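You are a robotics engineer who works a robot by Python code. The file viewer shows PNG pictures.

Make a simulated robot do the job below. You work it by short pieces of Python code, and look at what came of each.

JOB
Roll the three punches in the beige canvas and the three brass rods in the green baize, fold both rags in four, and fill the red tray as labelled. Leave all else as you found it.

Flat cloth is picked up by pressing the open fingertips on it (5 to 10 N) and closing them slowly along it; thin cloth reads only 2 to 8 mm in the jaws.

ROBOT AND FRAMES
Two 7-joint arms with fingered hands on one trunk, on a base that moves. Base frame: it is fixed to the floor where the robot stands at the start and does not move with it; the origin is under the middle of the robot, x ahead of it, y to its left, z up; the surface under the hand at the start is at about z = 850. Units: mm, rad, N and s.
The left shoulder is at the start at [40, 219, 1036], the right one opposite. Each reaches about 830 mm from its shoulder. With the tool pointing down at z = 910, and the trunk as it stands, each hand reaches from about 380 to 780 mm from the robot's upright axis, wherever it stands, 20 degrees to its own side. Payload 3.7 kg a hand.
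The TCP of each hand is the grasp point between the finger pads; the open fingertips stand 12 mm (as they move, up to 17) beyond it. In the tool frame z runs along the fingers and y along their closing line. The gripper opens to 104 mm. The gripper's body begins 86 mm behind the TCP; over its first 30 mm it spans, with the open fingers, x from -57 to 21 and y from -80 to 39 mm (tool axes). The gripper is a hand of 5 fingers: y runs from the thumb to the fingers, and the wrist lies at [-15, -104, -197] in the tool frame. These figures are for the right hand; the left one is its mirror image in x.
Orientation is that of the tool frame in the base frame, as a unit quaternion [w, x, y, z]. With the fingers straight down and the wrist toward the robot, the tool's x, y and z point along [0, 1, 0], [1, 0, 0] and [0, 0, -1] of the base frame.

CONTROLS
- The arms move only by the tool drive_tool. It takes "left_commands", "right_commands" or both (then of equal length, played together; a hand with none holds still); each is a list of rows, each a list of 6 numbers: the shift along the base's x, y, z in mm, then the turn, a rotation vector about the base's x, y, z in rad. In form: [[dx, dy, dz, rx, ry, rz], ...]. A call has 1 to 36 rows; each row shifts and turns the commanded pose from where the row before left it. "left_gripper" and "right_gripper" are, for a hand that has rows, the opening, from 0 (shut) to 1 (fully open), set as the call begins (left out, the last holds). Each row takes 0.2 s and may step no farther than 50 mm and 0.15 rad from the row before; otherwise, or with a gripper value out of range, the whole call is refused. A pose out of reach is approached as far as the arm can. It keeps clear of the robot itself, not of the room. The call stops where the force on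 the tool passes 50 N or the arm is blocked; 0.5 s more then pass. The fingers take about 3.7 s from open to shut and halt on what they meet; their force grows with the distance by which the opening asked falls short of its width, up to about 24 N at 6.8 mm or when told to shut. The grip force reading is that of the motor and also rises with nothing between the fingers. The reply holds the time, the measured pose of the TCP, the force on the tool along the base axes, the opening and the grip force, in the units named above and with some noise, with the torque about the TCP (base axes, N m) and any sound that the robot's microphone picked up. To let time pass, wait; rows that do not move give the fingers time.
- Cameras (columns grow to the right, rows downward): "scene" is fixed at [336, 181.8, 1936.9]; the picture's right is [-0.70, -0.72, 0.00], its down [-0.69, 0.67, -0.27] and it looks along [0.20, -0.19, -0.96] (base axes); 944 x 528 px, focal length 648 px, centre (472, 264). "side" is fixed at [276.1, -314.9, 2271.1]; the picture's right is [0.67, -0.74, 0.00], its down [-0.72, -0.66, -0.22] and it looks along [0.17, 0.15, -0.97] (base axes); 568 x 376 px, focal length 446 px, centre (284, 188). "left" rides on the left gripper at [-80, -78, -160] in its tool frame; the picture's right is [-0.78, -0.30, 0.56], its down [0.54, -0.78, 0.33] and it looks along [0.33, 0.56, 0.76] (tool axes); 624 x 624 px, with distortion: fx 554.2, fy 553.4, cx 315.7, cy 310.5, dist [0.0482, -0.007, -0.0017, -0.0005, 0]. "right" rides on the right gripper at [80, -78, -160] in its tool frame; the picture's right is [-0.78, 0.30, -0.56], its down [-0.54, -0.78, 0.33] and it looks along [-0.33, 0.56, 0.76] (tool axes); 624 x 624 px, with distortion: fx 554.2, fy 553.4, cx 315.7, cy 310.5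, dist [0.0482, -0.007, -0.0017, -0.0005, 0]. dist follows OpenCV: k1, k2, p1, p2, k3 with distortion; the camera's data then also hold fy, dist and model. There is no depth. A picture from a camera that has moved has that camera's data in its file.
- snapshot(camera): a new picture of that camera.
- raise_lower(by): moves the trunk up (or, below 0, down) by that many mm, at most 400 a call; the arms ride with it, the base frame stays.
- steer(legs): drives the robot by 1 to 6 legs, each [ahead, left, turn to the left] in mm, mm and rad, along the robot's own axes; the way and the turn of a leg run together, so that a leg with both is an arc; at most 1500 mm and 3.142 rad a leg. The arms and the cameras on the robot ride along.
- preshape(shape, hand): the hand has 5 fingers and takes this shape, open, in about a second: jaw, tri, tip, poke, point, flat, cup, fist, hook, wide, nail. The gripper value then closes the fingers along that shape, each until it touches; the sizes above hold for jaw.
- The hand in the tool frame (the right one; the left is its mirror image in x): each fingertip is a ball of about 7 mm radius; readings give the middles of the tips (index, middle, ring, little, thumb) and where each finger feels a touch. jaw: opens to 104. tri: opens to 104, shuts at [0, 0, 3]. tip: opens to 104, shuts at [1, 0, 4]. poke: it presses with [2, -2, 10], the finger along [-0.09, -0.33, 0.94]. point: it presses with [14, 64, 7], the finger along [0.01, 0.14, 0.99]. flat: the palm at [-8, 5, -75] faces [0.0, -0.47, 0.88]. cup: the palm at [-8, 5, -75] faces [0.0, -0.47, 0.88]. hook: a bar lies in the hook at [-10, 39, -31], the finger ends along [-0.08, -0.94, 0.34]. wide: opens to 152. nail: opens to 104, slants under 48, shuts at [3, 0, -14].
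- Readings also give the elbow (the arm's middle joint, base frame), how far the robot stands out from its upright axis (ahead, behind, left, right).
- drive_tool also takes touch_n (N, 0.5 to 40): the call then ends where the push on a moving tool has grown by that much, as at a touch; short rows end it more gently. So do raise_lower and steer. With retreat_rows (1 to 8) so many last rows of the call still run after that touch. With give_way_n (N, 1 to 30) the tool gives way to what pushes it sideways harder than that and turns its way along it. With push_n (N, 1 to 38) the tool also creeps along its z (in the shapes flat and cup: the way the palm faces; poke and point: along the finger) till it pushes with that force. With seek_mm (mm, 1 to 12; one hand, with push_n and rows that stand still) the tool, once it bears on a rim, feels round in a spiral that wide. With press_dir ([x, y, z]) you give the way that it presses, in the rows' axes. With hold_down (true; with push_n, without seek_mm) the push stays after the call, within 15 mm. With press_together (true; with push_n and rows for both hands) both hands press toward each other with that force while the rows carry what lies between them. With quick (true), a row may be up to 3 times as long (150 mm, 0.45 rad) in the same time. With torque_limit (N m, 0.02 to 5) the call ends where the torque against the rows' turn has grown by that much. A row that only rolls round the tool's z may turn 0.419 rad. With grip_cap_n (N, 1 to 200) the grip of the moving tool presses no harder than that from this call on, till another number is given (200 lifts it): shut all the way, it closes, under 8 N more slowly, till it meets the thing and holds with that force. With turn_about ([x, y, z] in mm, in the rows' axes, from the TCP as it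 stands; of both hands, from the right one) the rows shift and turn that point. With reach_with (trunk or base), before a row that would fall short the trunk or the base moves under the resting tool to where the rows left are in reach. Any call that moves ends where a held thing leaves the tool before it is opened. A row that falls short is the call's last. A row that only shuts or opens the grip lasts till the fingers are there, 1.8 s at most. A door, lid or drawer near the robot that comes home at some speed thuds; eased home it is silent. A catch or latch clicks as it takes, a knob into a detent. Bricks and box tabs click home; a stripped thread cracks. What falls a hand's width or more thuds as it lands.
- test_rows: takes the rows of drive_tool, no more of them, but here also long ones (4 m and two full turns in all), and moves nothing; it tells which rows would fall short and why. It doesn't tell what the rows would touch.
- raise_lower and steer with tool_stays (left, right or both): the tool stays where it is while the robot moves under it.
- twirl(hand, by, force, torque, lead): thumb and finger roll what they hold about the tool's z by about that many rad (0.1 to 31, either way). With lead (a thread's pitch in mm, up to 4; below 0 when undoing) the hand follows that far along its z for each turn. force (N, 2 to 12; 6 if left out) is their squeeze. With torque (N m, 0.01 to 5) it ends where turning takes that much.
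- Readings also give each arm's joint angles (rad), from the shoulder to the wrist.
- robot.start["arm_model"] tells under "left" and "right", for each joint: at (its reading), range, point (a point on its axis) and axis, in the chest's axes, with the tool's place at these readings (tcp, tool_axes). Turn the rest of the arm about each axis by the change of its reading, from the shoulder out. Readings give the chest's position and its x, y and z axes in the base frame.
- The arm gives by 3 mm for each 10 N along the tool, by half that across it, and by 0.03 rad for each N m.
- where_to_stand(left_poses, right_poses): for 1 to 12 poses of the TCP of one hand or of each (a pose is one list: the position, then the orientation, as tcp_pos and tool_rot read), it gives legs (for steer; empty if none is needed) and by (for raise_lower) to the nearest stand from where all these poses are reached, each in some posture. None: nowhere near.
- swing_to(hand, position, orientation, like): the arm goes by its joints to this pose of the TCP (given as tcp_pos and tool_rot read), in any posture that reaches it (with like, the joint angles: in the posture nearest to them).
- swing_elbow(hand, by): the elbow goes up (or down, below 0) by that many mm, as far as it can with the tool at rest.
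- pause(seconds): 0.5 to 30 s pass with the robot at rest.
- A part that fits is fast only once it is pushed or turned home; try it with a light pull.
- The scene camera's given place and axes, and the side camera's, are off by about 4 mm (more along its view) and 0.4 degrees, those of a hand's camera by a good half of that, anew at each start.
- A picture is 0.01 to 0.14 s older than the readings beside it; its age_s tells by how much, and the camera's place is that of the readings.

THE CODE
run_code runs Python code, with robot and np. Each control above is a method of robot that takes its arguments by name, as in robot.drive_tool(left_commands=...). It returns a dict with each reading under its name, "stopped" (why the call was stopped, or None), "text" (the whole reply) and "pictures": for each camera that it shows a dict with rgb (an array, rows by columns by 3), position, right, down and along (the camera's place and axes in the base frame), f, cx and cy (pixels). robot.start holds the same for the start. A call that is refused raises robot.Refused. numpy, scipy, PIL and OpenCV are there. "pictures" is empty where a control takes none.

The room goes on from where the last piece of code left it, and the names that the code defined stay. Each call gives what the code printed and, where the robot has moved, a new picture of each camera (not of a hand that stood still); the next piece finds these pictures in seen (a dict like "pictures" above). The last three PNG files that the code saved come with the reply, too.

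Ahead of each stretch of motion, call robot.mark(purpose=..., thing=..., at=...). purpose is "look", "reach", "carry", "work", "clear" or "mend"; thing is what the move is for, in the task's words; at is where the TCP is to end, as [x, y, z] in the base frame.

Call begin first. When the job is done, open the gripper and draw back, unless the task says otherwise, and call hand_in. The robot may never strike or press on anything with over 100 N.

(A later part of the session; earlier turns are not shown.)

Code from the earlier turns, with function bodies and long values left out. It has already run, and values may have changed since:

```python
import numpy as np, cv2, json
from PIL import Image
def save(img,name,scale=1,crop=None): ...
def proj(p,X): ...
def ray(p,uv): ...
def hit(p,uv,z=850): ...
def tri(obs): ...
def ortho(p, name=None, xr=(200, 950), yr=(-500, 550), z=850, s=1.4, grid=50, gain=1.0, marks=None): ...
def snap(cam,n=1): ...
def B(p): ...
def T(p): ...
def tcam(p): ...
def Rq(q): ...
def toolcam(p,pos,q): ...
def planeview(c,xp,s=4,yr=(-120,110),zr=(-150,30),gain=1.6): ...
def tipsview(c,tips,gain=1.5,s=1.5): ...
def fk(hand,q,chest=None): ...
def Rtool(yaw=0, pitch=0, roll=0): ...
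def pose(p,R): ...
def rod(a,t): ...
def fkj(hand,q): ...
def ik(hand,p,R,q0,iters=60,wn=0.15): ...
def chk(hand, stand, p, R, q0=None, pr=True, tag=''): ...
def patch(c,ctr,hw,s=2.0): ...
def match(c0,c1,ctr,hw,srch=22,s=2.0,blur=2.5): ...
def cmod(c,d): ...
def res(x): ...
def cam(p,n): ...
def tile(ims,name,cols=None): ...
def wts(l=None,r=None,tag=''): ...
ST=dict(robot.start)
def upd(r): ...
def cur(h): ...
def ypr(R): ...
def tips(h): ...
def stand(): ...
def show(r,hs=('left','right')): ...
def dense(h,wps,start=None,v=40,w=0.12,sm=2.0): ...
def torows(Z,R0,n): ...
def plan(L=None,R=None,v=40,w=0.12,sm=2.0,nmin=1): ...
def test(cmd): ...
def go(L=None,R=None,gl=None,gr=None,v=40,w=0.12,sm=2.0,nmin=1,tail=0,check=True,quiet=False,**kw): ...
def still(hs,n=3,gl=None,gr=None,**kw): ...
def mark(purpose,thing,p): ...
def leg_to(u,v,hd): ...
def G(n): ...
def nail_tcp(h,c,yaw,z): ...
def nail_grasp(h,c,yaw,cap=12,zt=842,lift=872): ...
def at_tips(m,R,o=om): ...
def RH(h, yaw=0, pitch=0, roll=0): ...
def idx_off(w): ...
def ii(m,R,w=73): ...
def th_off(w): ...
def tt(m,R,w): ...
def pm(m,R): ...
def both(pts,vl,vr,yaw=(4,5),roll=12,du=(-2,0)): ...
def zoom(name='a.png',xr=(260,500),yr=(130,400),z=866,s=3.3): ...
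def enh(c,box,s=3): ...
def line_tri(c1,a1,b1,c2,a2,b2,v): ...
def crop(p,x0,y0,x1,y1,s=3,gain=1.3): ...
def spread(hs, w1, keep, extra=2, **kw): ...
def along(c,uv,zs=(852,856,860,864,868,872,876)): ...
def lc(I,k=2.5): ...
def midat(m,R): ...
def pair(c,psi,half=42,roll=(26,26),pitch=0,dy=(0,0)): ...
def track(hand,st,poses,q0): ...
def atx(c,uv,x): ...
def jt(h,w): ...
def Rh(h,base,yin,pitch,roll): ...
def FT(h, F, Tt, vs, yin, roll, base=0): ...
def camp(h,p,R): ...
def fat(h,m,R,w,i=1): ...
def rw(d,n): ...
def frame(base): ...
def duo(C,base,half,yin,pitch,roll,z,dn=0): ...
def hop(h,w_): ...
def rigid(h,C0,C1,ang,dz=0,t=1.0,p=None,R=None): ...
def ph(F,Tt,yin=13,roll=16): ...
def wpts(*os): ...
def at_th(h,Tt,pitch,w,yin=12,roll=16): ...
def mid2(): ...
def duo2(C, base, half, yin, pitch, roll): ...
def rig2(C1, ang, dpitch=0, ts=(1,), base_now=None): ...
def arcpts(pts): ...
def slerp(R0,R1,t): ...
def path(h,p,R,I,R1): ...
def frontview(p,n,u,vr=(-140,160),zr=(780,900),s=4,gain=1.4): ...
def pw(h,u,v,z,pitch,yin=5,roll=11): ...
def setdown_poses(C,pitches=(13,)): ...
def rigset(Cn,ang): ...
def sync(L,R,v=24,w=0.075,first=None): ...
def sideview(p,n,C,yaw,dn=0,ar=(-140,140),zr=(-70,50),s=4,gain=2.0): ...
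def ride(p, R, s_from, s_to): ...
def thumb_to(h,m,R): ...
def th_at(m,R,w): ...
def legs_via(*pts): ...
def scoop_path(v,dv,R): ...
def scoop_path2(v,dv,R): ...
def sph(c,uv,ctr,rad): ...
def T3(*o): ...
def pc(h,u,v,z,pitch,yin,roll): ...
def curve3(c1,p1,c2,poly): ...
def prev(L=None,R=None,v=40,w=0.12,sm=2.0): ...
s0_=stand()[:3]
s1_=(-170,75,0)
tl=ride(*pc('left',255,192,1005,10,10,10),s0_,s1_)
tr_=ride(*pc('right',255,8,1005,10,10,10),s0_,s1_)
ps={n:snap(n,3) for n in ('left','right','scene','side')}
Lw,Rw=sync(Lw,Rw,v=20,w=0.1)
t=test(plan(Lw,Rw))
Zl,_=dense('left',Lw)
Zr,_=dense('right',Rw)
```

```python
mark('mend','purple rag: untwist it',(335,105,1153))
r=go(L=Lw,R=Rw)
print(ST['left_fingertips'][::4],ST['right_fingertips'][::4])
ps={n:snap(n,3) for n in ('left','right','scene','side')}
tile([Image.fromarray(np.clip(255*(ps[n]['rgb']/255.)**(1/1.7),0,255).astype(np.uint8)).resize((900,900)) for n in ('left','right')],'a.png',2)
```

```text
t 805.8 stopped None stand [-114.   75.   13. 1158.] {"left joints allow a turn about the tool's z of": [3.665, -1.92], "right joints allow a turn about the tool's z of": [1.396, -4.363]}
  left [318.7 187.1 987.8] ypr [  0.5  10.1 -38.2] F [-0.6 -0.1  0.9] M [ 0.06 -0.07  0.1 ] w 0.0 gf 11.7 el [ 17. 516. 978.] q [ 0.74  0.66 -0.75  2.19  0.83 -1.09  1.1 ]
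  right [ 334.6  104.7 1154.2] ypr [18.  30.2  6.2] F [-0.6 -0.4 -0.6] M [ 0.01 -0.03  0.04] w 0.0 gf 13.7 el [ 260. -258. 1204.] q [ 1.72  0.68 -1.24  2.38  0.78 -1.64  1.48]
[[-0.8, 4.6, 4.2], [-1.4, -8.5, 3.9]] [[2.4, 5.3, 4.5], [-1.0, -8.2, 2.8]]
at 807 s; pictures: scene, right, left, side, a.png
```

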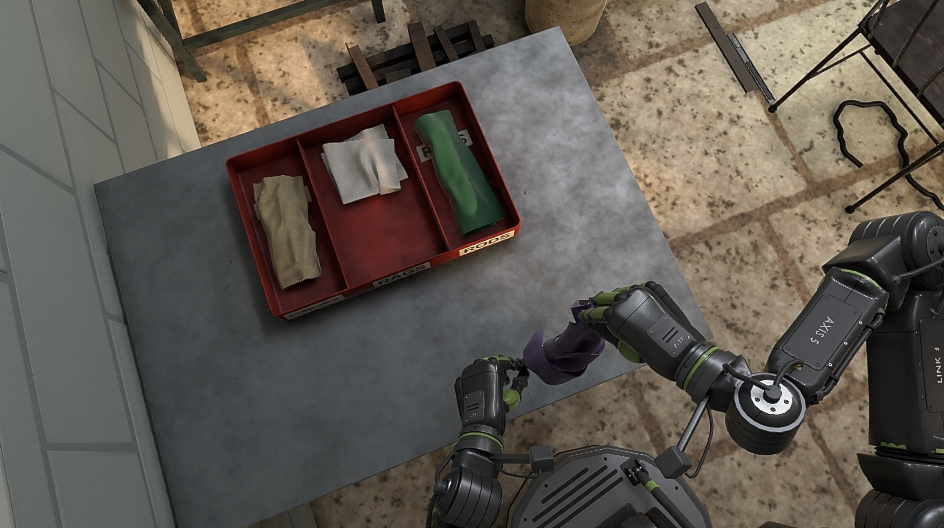

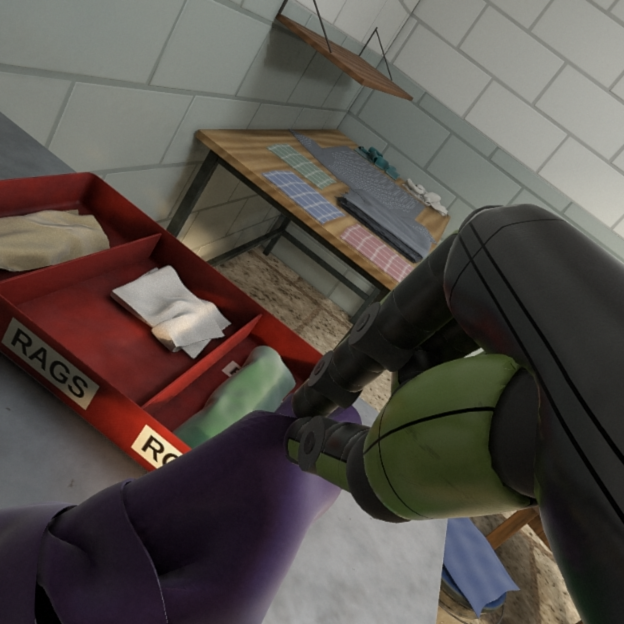

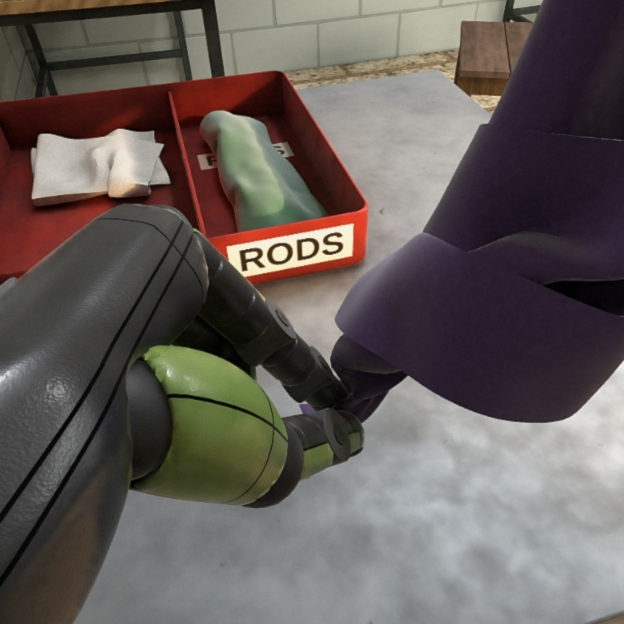

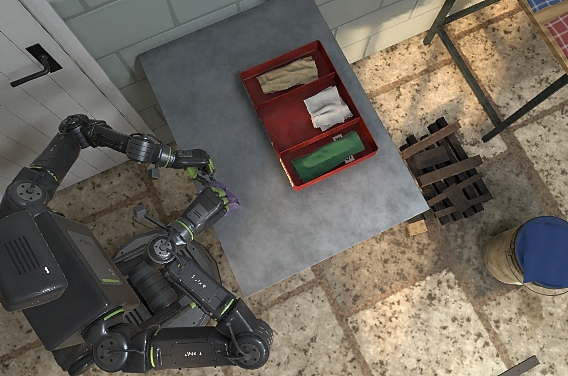

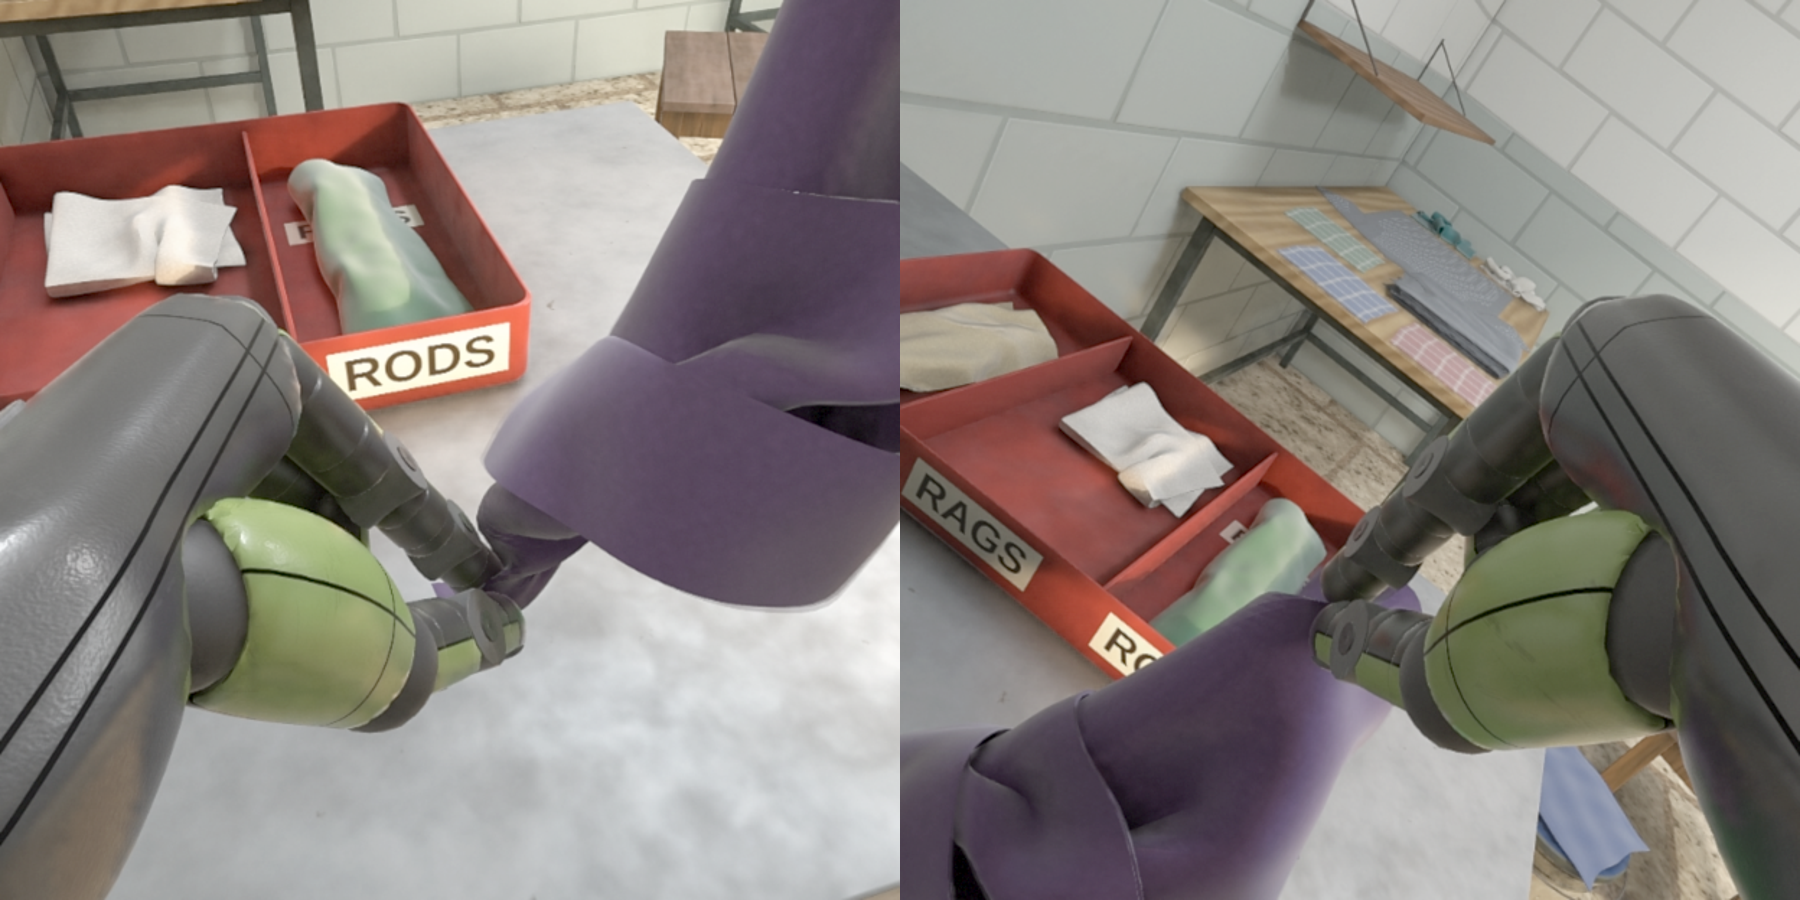

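```python
Lw=[pc('left',318,188,984,10,0,38)+(-2,),pc('left',312,265,990,10,0,40)]
prev(Lw,None)
mark('mend','purple rag: let its lower end go',(312,267,993))
r=go(L=Lw,gl=40/104,v=24,tail=3)
ps={n:snap(n,3) for n in ('left','right','scene','side')}
tile([Image.fromarray(np.clip(255*(ps[n]['rgb']/255.)**(1/1.9),0,255).astype(np.uint8)).resize((900,900)) for n in ('left','right')],'a.png',2)
tile([crop(ps['scene'],470,260,650,420,s=5,gain=1.9),crop(ps['side'],180,150,280,250,s=8,gain=1.6)],'b.png',2)
```

```text
left err 0.0 margin 0.32 elbows [[20, 521, 982], [20, 526, 989], [13, 538, 1000], [-20, 566, 1021], [-38, 577, 1033]]
cam dist [159, 159, 160, 161, 168, 182, 202, 217, 223] tcp dist [186, 186, 186, 187, 192, 201, 214, 225, 230]
t 809.5 stopped None stand [-114.   75.   13. 1158.] {'left_mean force': [-0.89, 0.0, 0.06], 'right_mean force': [-0.55, -0.42, 0.24], "left joints allow a turn about the tool's z of": [3.491, -2.269]}
  left [312.8 266.8 992.4] ypr [ -0.2   9.5 -40.1] F [-0.7 -0.4 -0.1] M [ 0.09 -0.09  0.15] w 42.3 gf 0.0 el [ -38.  561. 1008.] q [ 0.68  0.9  -0.62  2.13  1.16 -0.93  0.87]
at 811 s; pictures: scene, left, side, a.png, b.png
```

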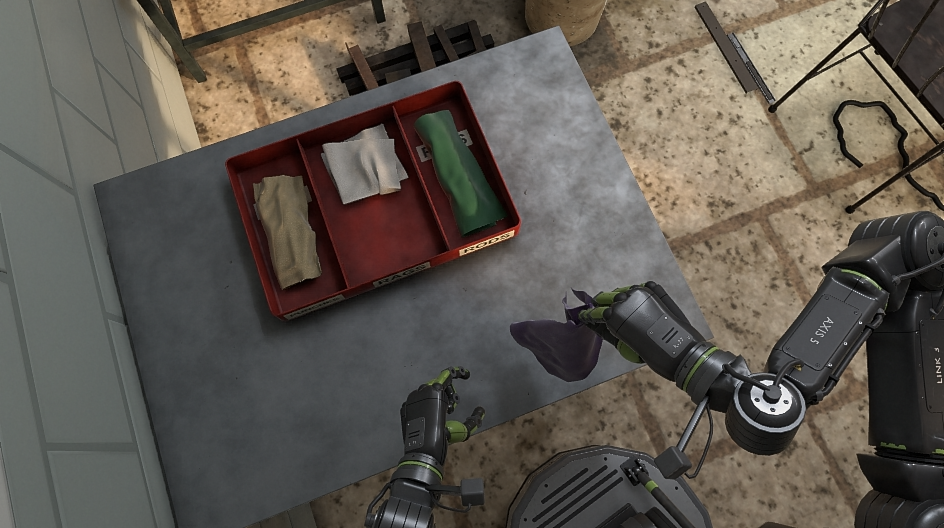

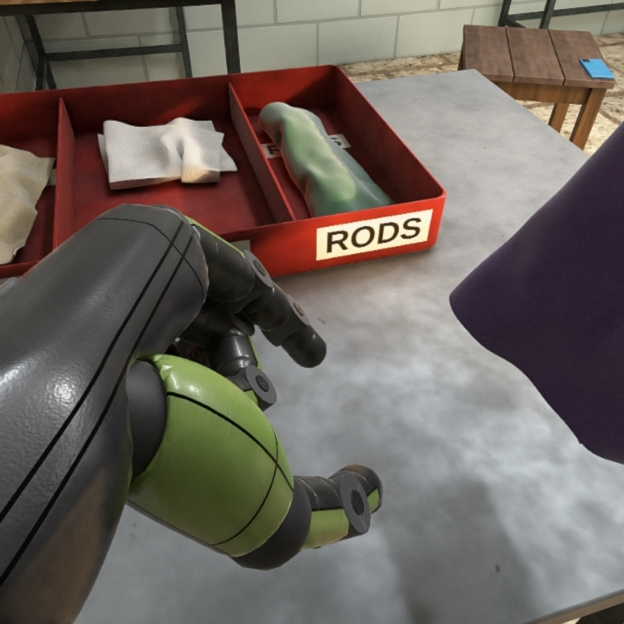

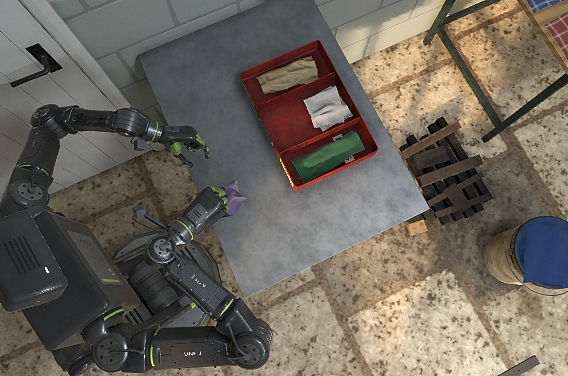

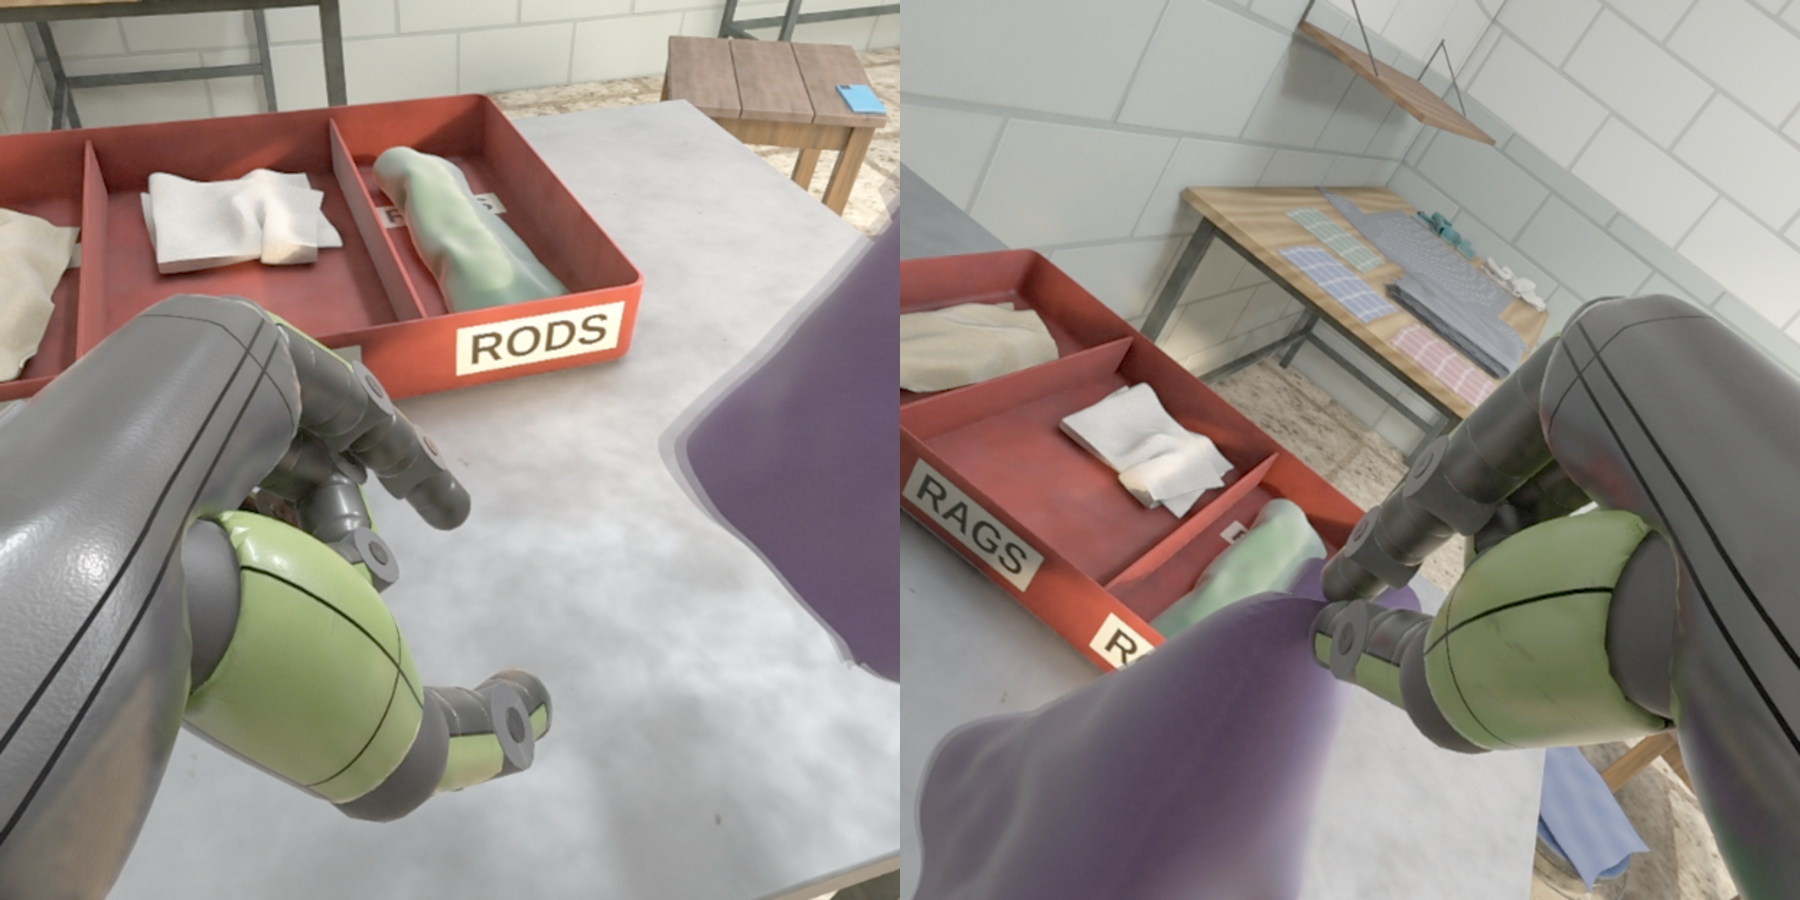

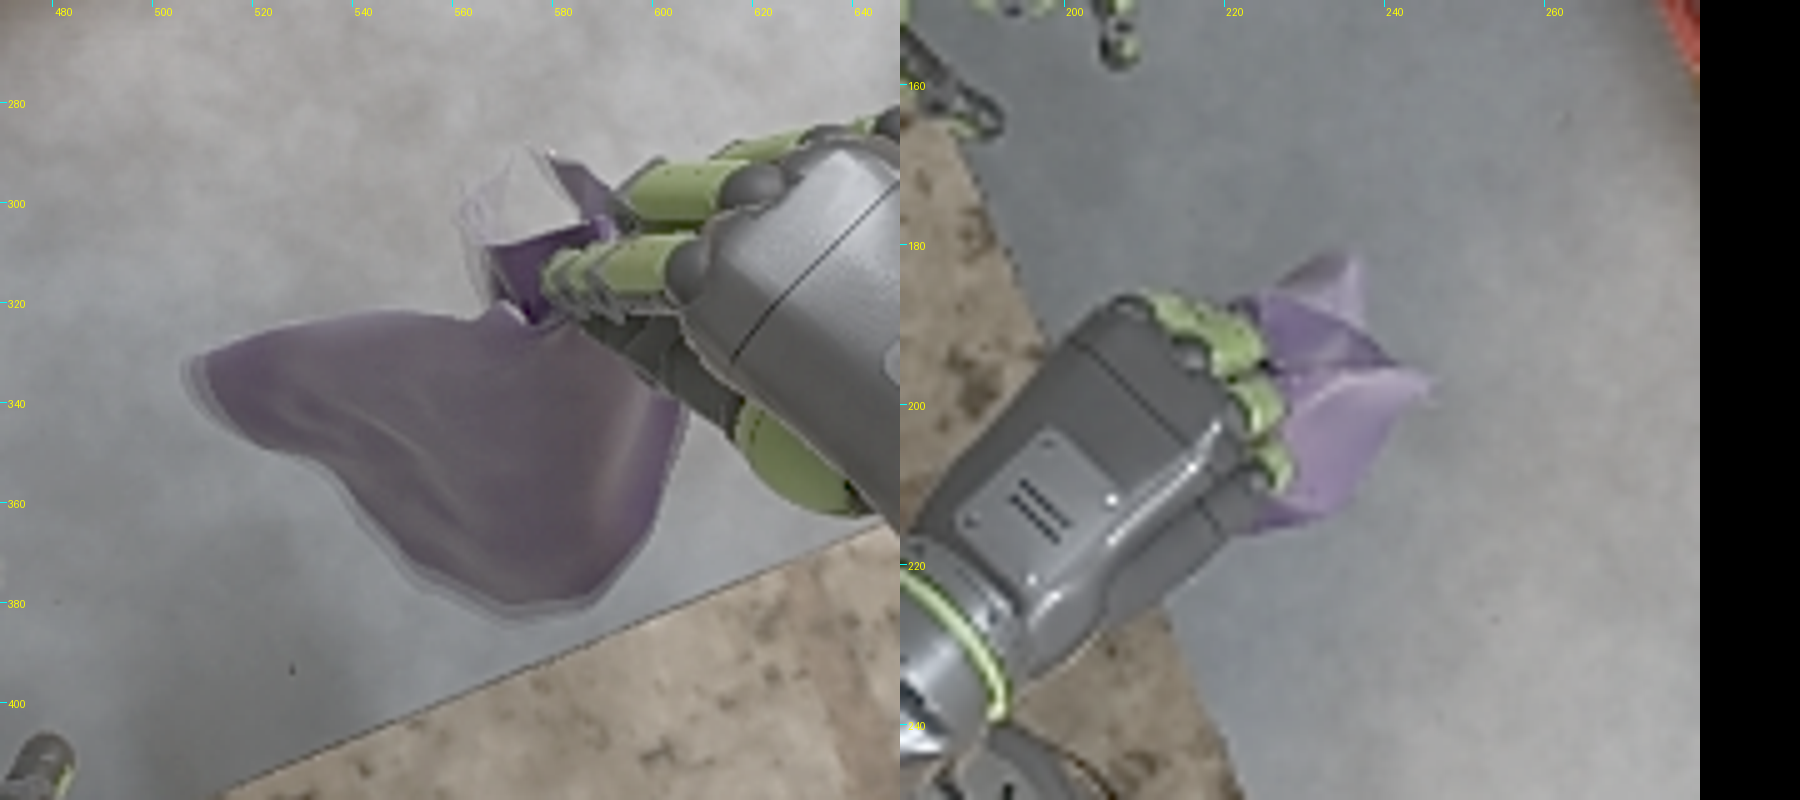

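```python
ps={n:snap(n,3) for n in ('left','right','scene','side')}
tile([crop(ps['left'],380,100,624,500,s=2.2,gain=2.2),crop(ps['right'],0,380,380,624,s=2.2,gain=2.2),crop(ps['scene'],490,270,630,400,s=4,gain=1.9)],'a.png',3)
```

```text
at 813 s; pictures: none, as the robot has not moved
```

```python
ps={n:snap(n,2) for n in ('left','right','scene','side')}
tile([crop(ps['left'],300,100,624,500,s=2.2,gain=2.2),crop(ps['right'],0,300,380,624,s=2.4,gain=2.2)],'a.png',2)
tile([crop(ps['scene'],490,270,630,400,s=6,gain=1.9),crop(ps['side'],190,160,270,240,s=10,gain=1.6)],'b.png',2)
```

```text
at 813 s; pictures: a.png, b.png
```

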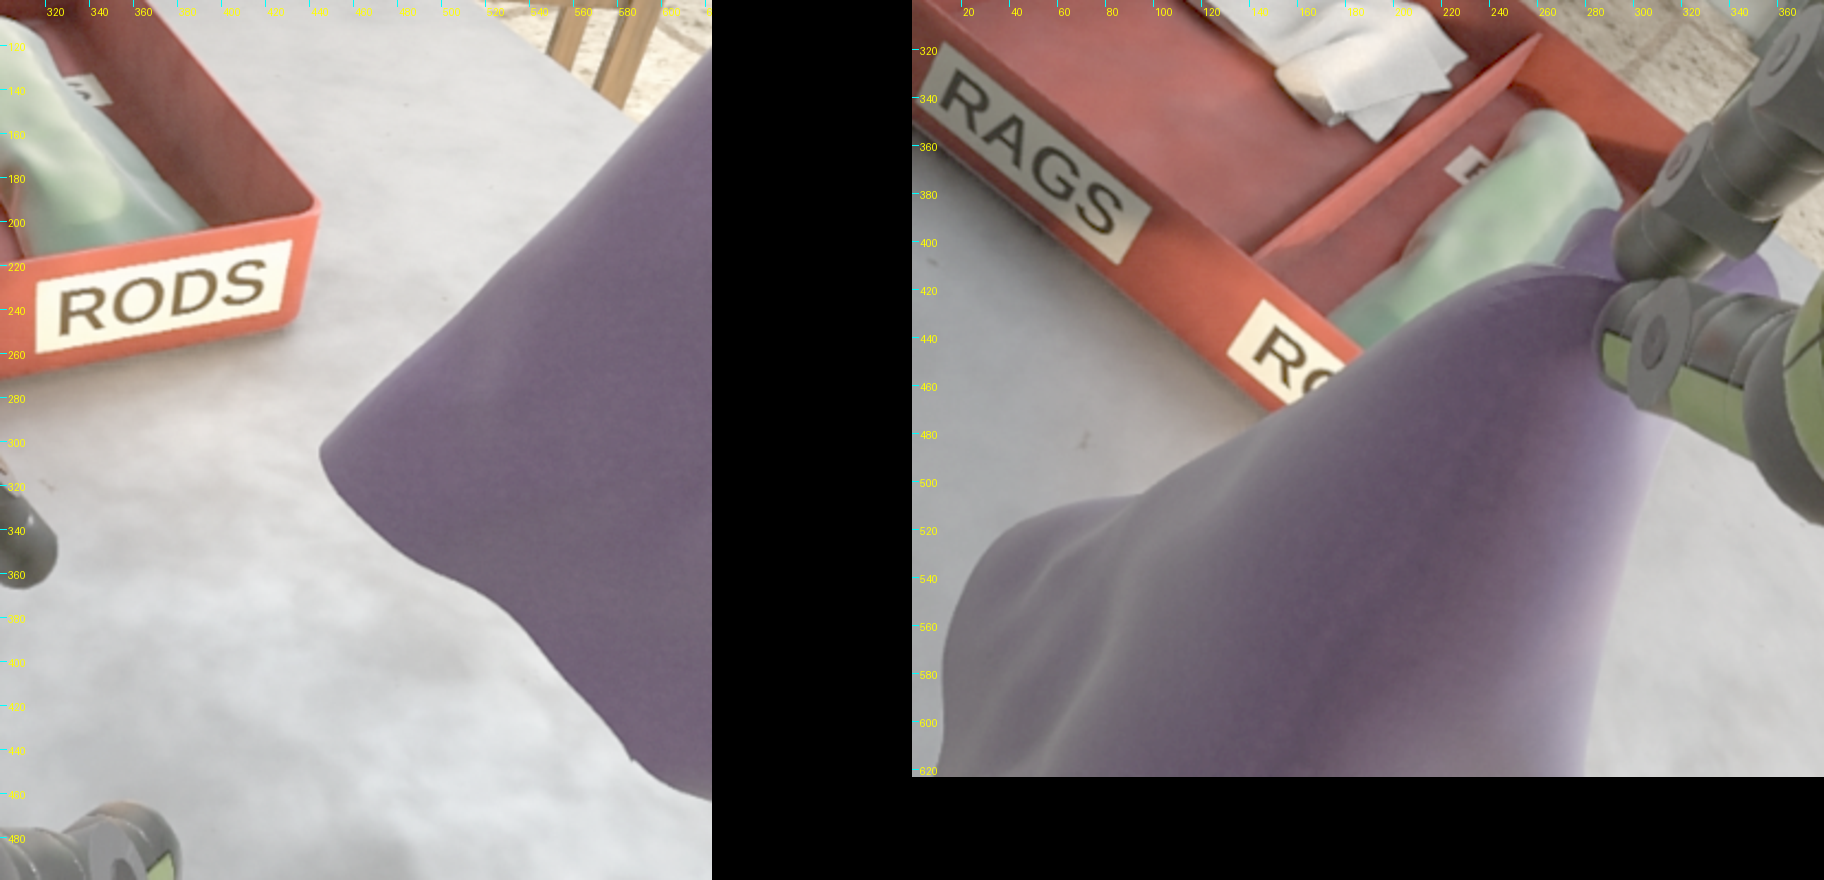

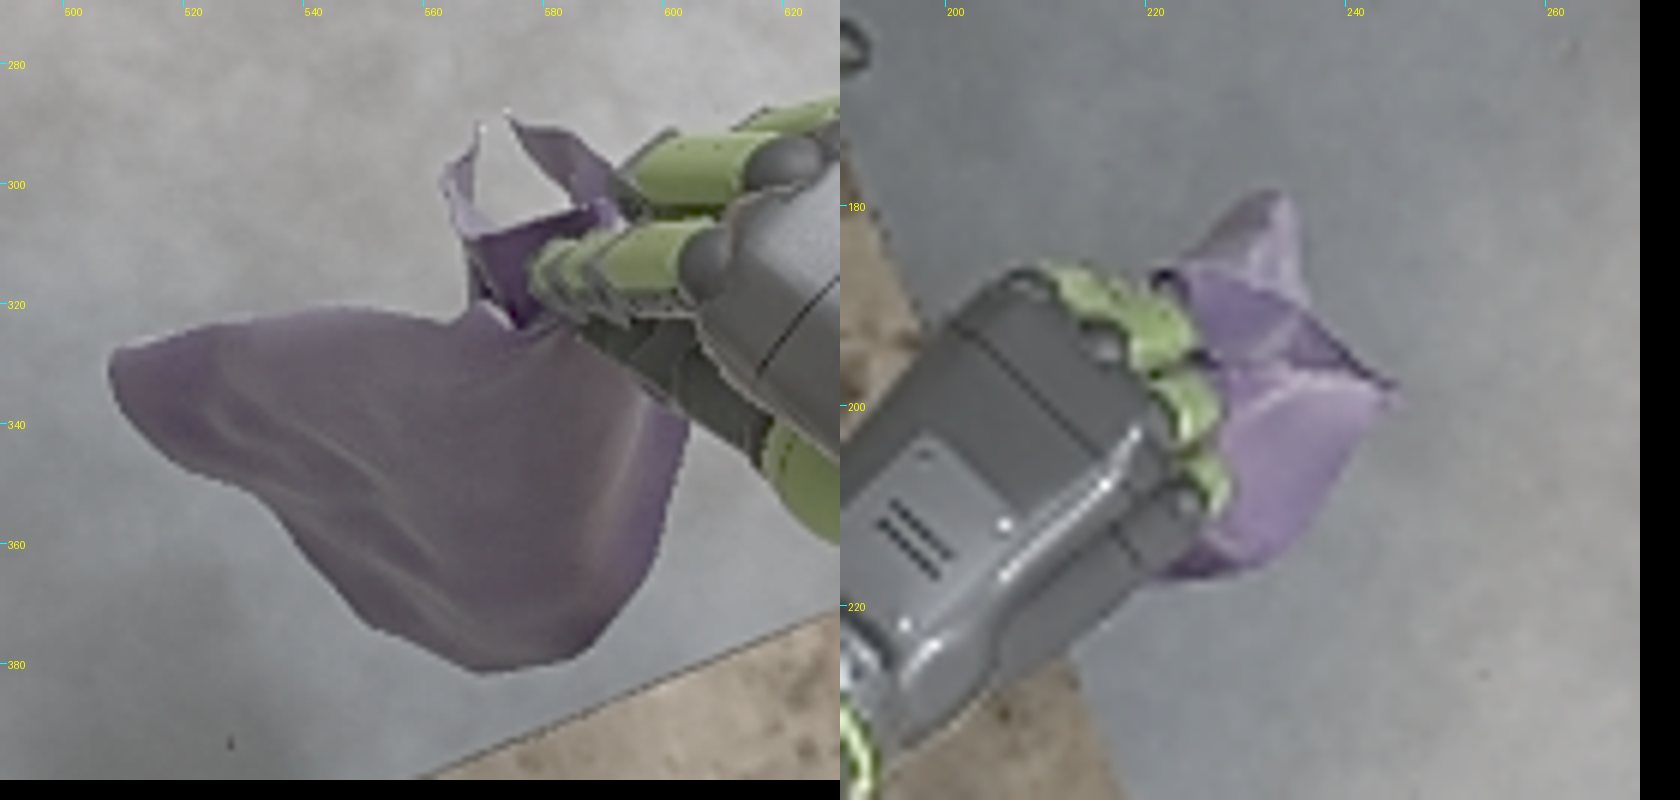

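```python
cr=cam(ps['right'],'right'); cl=cam(ps['left'],'left'); cc=cam(ps['scene'],'scene'); cs=cam(ps['side'],'side')
print('F',T3((cl,(445,303)),(cc,(507.5,330))),T3((cl,(445,303)),(cc,(507.5,330)),(cs,(233,178.5))))
print('notch',T3((cl,(586,444)),(cc,(551,373.5))))
print('dip',T3((cl,(522,371)),(cc,(530,351))))
print('B',T3((cs,(245,198)),(cc,(572,288))))
print(tips('right')[[0,4]].round(0),tips('left')[[0,4]].round(0))
print(curve3(cl,[(480,270),(520,232),(560,192)],cc,[(507.5,328),(525,323.5),(545,320.5),(563,323)]))
print(curve3(cl,[(460,332),(490,356),(540,392)],cc,[(507.5,332),(512,340),(521,348),(530,351),(540,362),(551,373)]))
```

```text
F (array([386., 177., 954.]), [array([-1.8, -0.3]), array([0.6, 0.2])]) (array([386., 177., 955.]), [array([-2.6, -1.1]), array([0.2, 0.2]), array([-0.1,  0.3])])
notch (array([304., 139., 927.]), [array([2.8, 1.6]), array([-0.7, -0.5])])
dip (array([344., 155., 941.]), [array([-4.1, -1.5]), array([1.2, 0.6])])
B (array([ 392.,   84., 1059.]), [array([-0.1,  0. ]), array([-0.1, -0.1])])
[[ 341.  110. 1153.]
 [ 330.  102. 1148.]] [[340. 264. 994.]
 [284. 265. 985.]]
[[ 384.  161.  974.]
 [ 378.  151.  999.]
 [ 372.  143. 1023.]]
[[368. 176. 950.]
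 [353. 166. 945.]
 [330. 151. 938.]]
at 813 s; pictures: none, as the robot has not moved
```

```python
RL=RH('left',55,-4,30)
print(np.round(RL.T,2))
P=np.array([374.5,165,967.]); e2=np.array([-0.85,-0.44,-0.27])
Lw=[pc('left',395,245,1000,2,35,34),(P-40*e2+[0,0,6]-RL@np.array([0,-1.5,3.5]),RL)]
prev(Lw,None); print(test(plan(Lw,None,24,0.11)))
Lf=[(P-RL@np.array([0,-1.5,3.5]),RL)]
print(camp('left',*Lf[0]).round(0),camp('right',*cur('right')).round(0), (Lf[0][0]+RL@np.array([15,-104,-197])).round(0))
print(test(plan(Lw+Lf,None,24,0.11)))
```

```text
[[ 0.69  0.53 -0.5 ]
 [ 0.57 -0.82 -0.07]
 [-0.44 -0.24 -0.86]]
left err 0.0 margin 0.38 elbows [[-36, 565, 1009], [7, 553, 1020], [81, 515, 1045], [142, 460, 1083], [173, 409, 1111]]
cam dist [224, 225, 233, 243, 258, 267, 264, 261, 260] tcp dist [230, 227, 222, 218, 216, 212, 205, 200, 199]
every row is in reach
[ 348.  224. 1153.] [ 172.  117. 1261.] [ 415.  304. 1140.]
every row is in reach
at 813 s; pictures: scene, side
```

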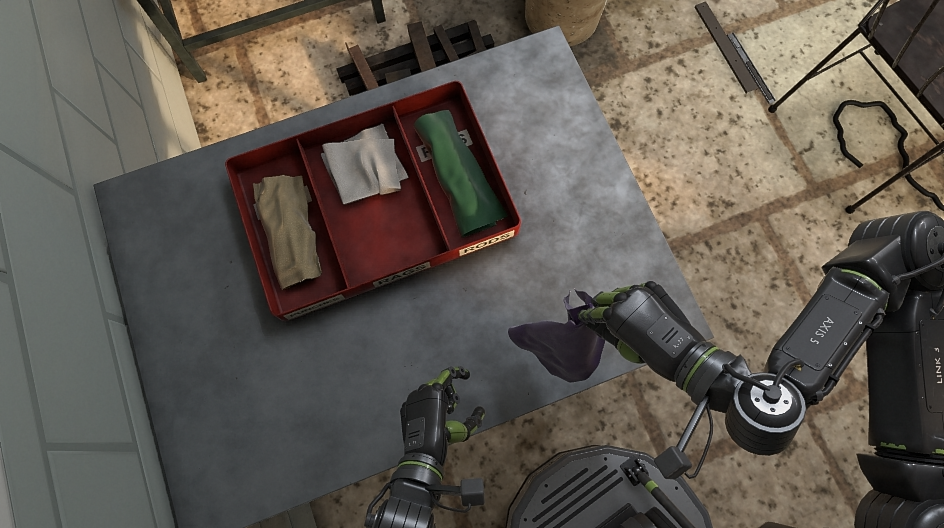

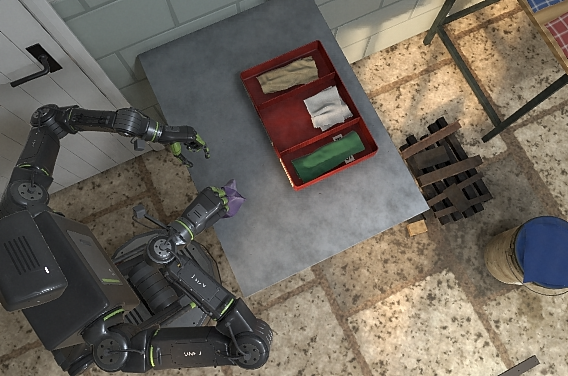

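```python
mark('mend','purple rag: pinch the free end of its fold',(375,165,970))
r=go(L=Lw,v=24,w=0.11)
ps={n:snap(n,2) for n in ('left','scene','side')}
cl0=cl; cl=cam(ps['left'],'left'); cc=cam(ps['scene'],'scene')
print(tips('left')[[0,4]].round(0), proj(cl,np.array([386,177,954.])), proj(cl,P))
tile([crop(ps['left'],240,200,624,624,s=2.2,gain=2.0),crop(ps['scene'],450,260,630,420,s=5,gain=1.7)],'a.png',2)
```

```text
t 816.1 stopped None stand [-114.   75.   13. 1158.] {"left joints allow a turn about the tool's z of": [0.349, -2.094]}
  left [411.5 181.9 986.9] ypr [-55.2  -3.7 -29.8] F [-0.7  0.7  1.1] M [ 0.06 -0.09  0.06] w 42.3 gf 0.2 el [ 170.  395. 1090.] q [ 1.31  0.15 -0.89  0.86  1.65 -1.58 -0.35]
[[425. 159. 982.]
 [395. 204. 986.]] [397.45972175 445.27345566] [436.64558669 413.11967963]
at 816 s; pictures: scene, left, side, a.png
```

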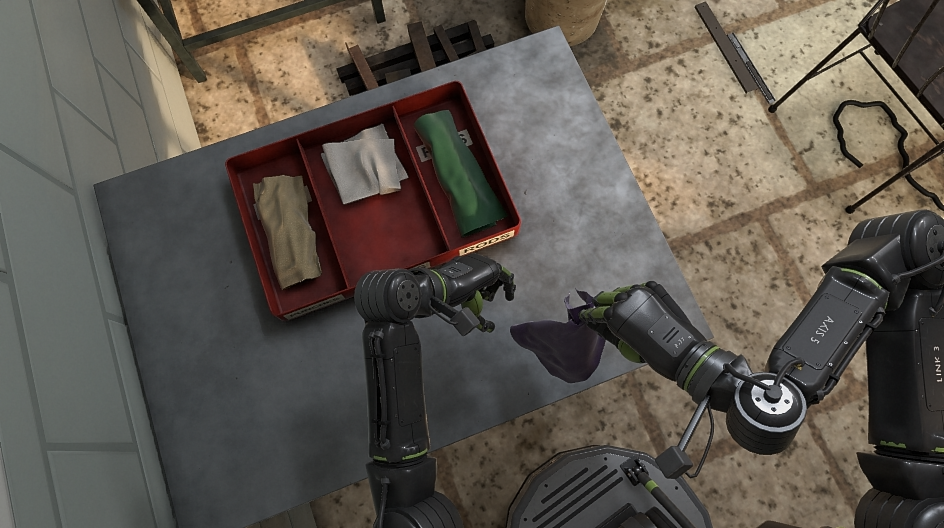

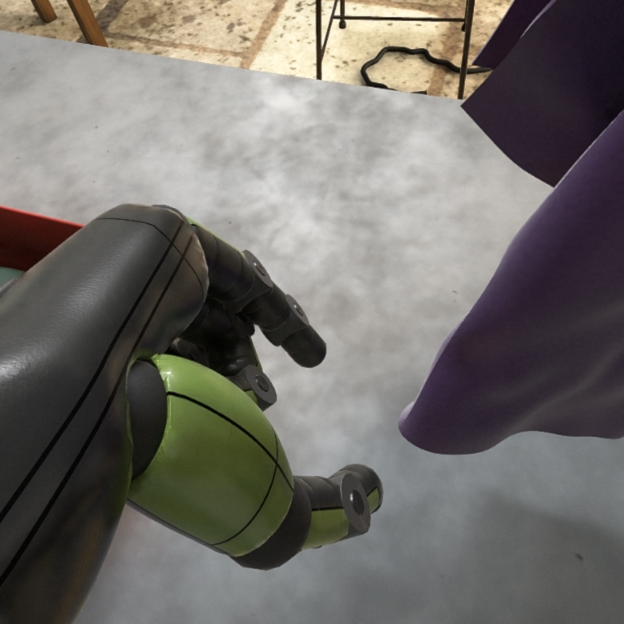

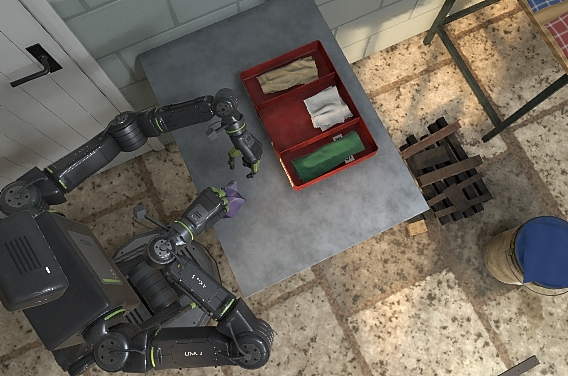

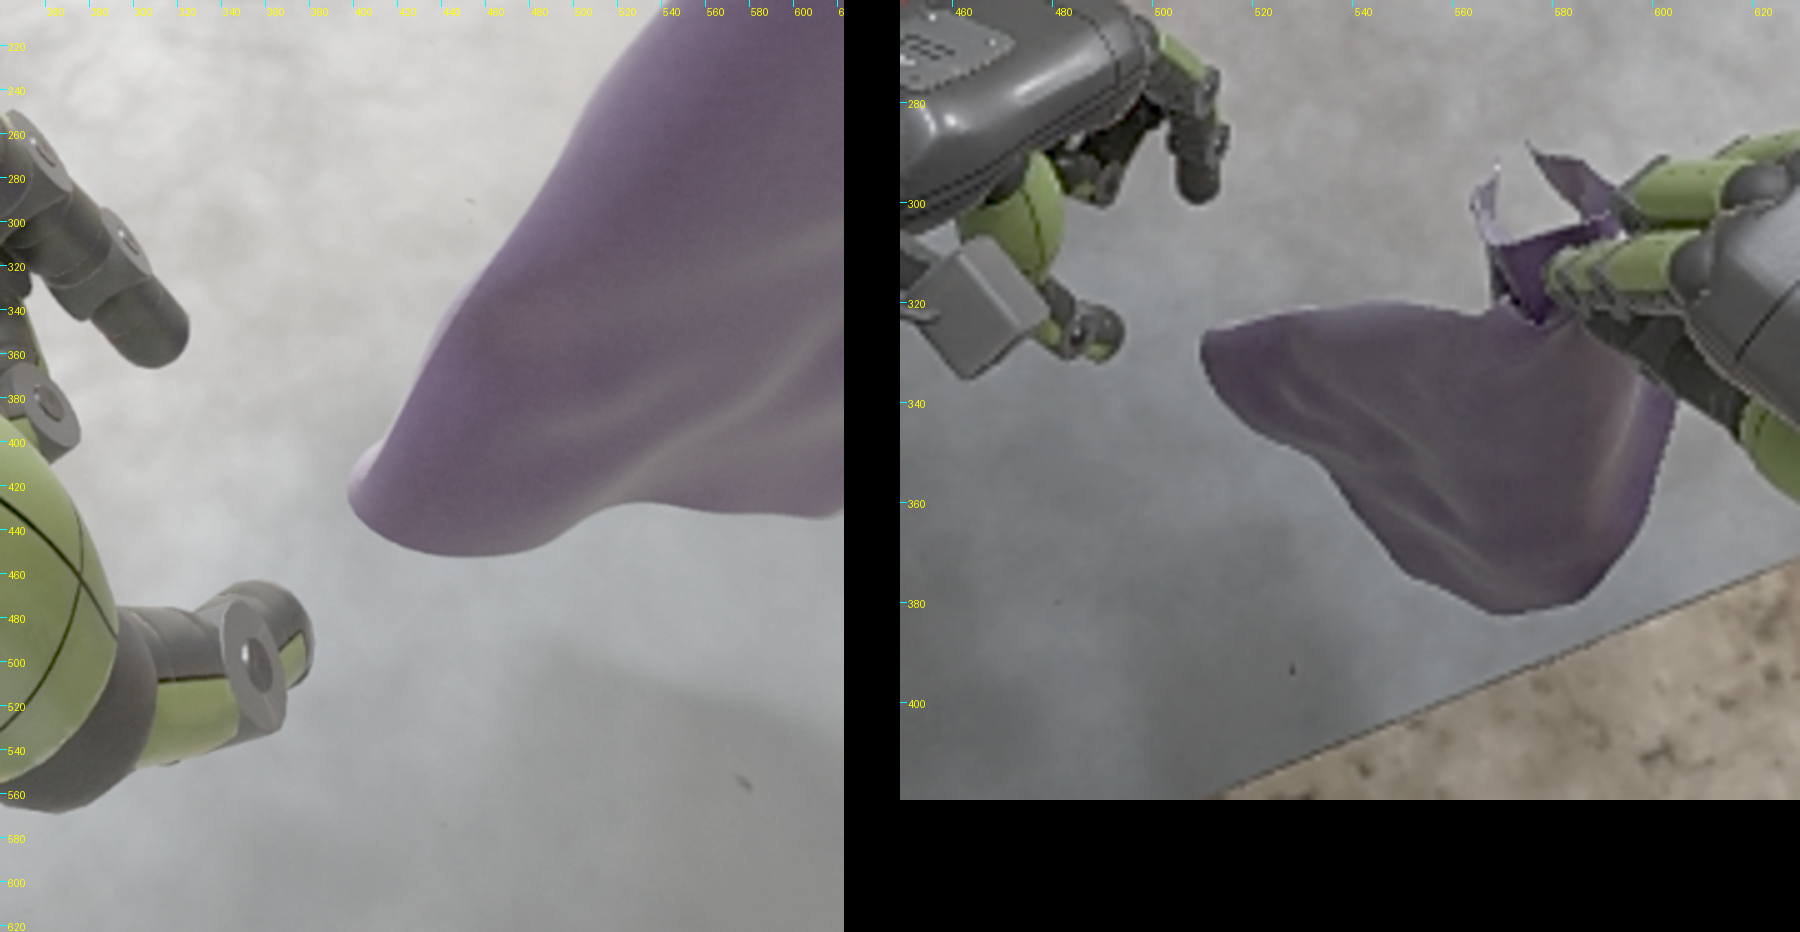

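```python
F,e=T3((cl,(399,425)),(cc,(510,328))); print(F,e)
e1=np.array([-0.18,-0.43,0.88])
P=F+16*e1+15*e2; print(P)
r=go(L=[(P-RL@np.array([0,-1.5,3.5]),RL)],v=12,sm=1.5,tail=1)
ps={n:snap(n,2) for n in ('left','scene')}
tile([crop(ps['left'],240,200,624,624,s=2.2,gain=2.0),crop(ps['scene'],450,260,630,420,s=5,gain=1.7)],'a.png',2)
```

```text
[386. 174. 968.] [array([1.3, 1.4]), array([ 0. , -0.4])]
[370.37 160.52 978.03]
t 818.0 stopped None stand [-114.   75.   13. 1158.] {"left joints allow a turn about the tool's z of": [0.698, -2.443]}
  left [373.5 160.7 980.4] ypr [-54.6  -4.1 -30. ] F [-0.5  0.9  0.6] M [-0.01 -0.07  0.05] w 42.3 gf 0.1 el [ 153.  418. 1065.] q [ 1.23  0.24 -0.92  1.16  1.65 -1.52 -0.17]
at 818 s; pictures: scene, left, side, a.png
```

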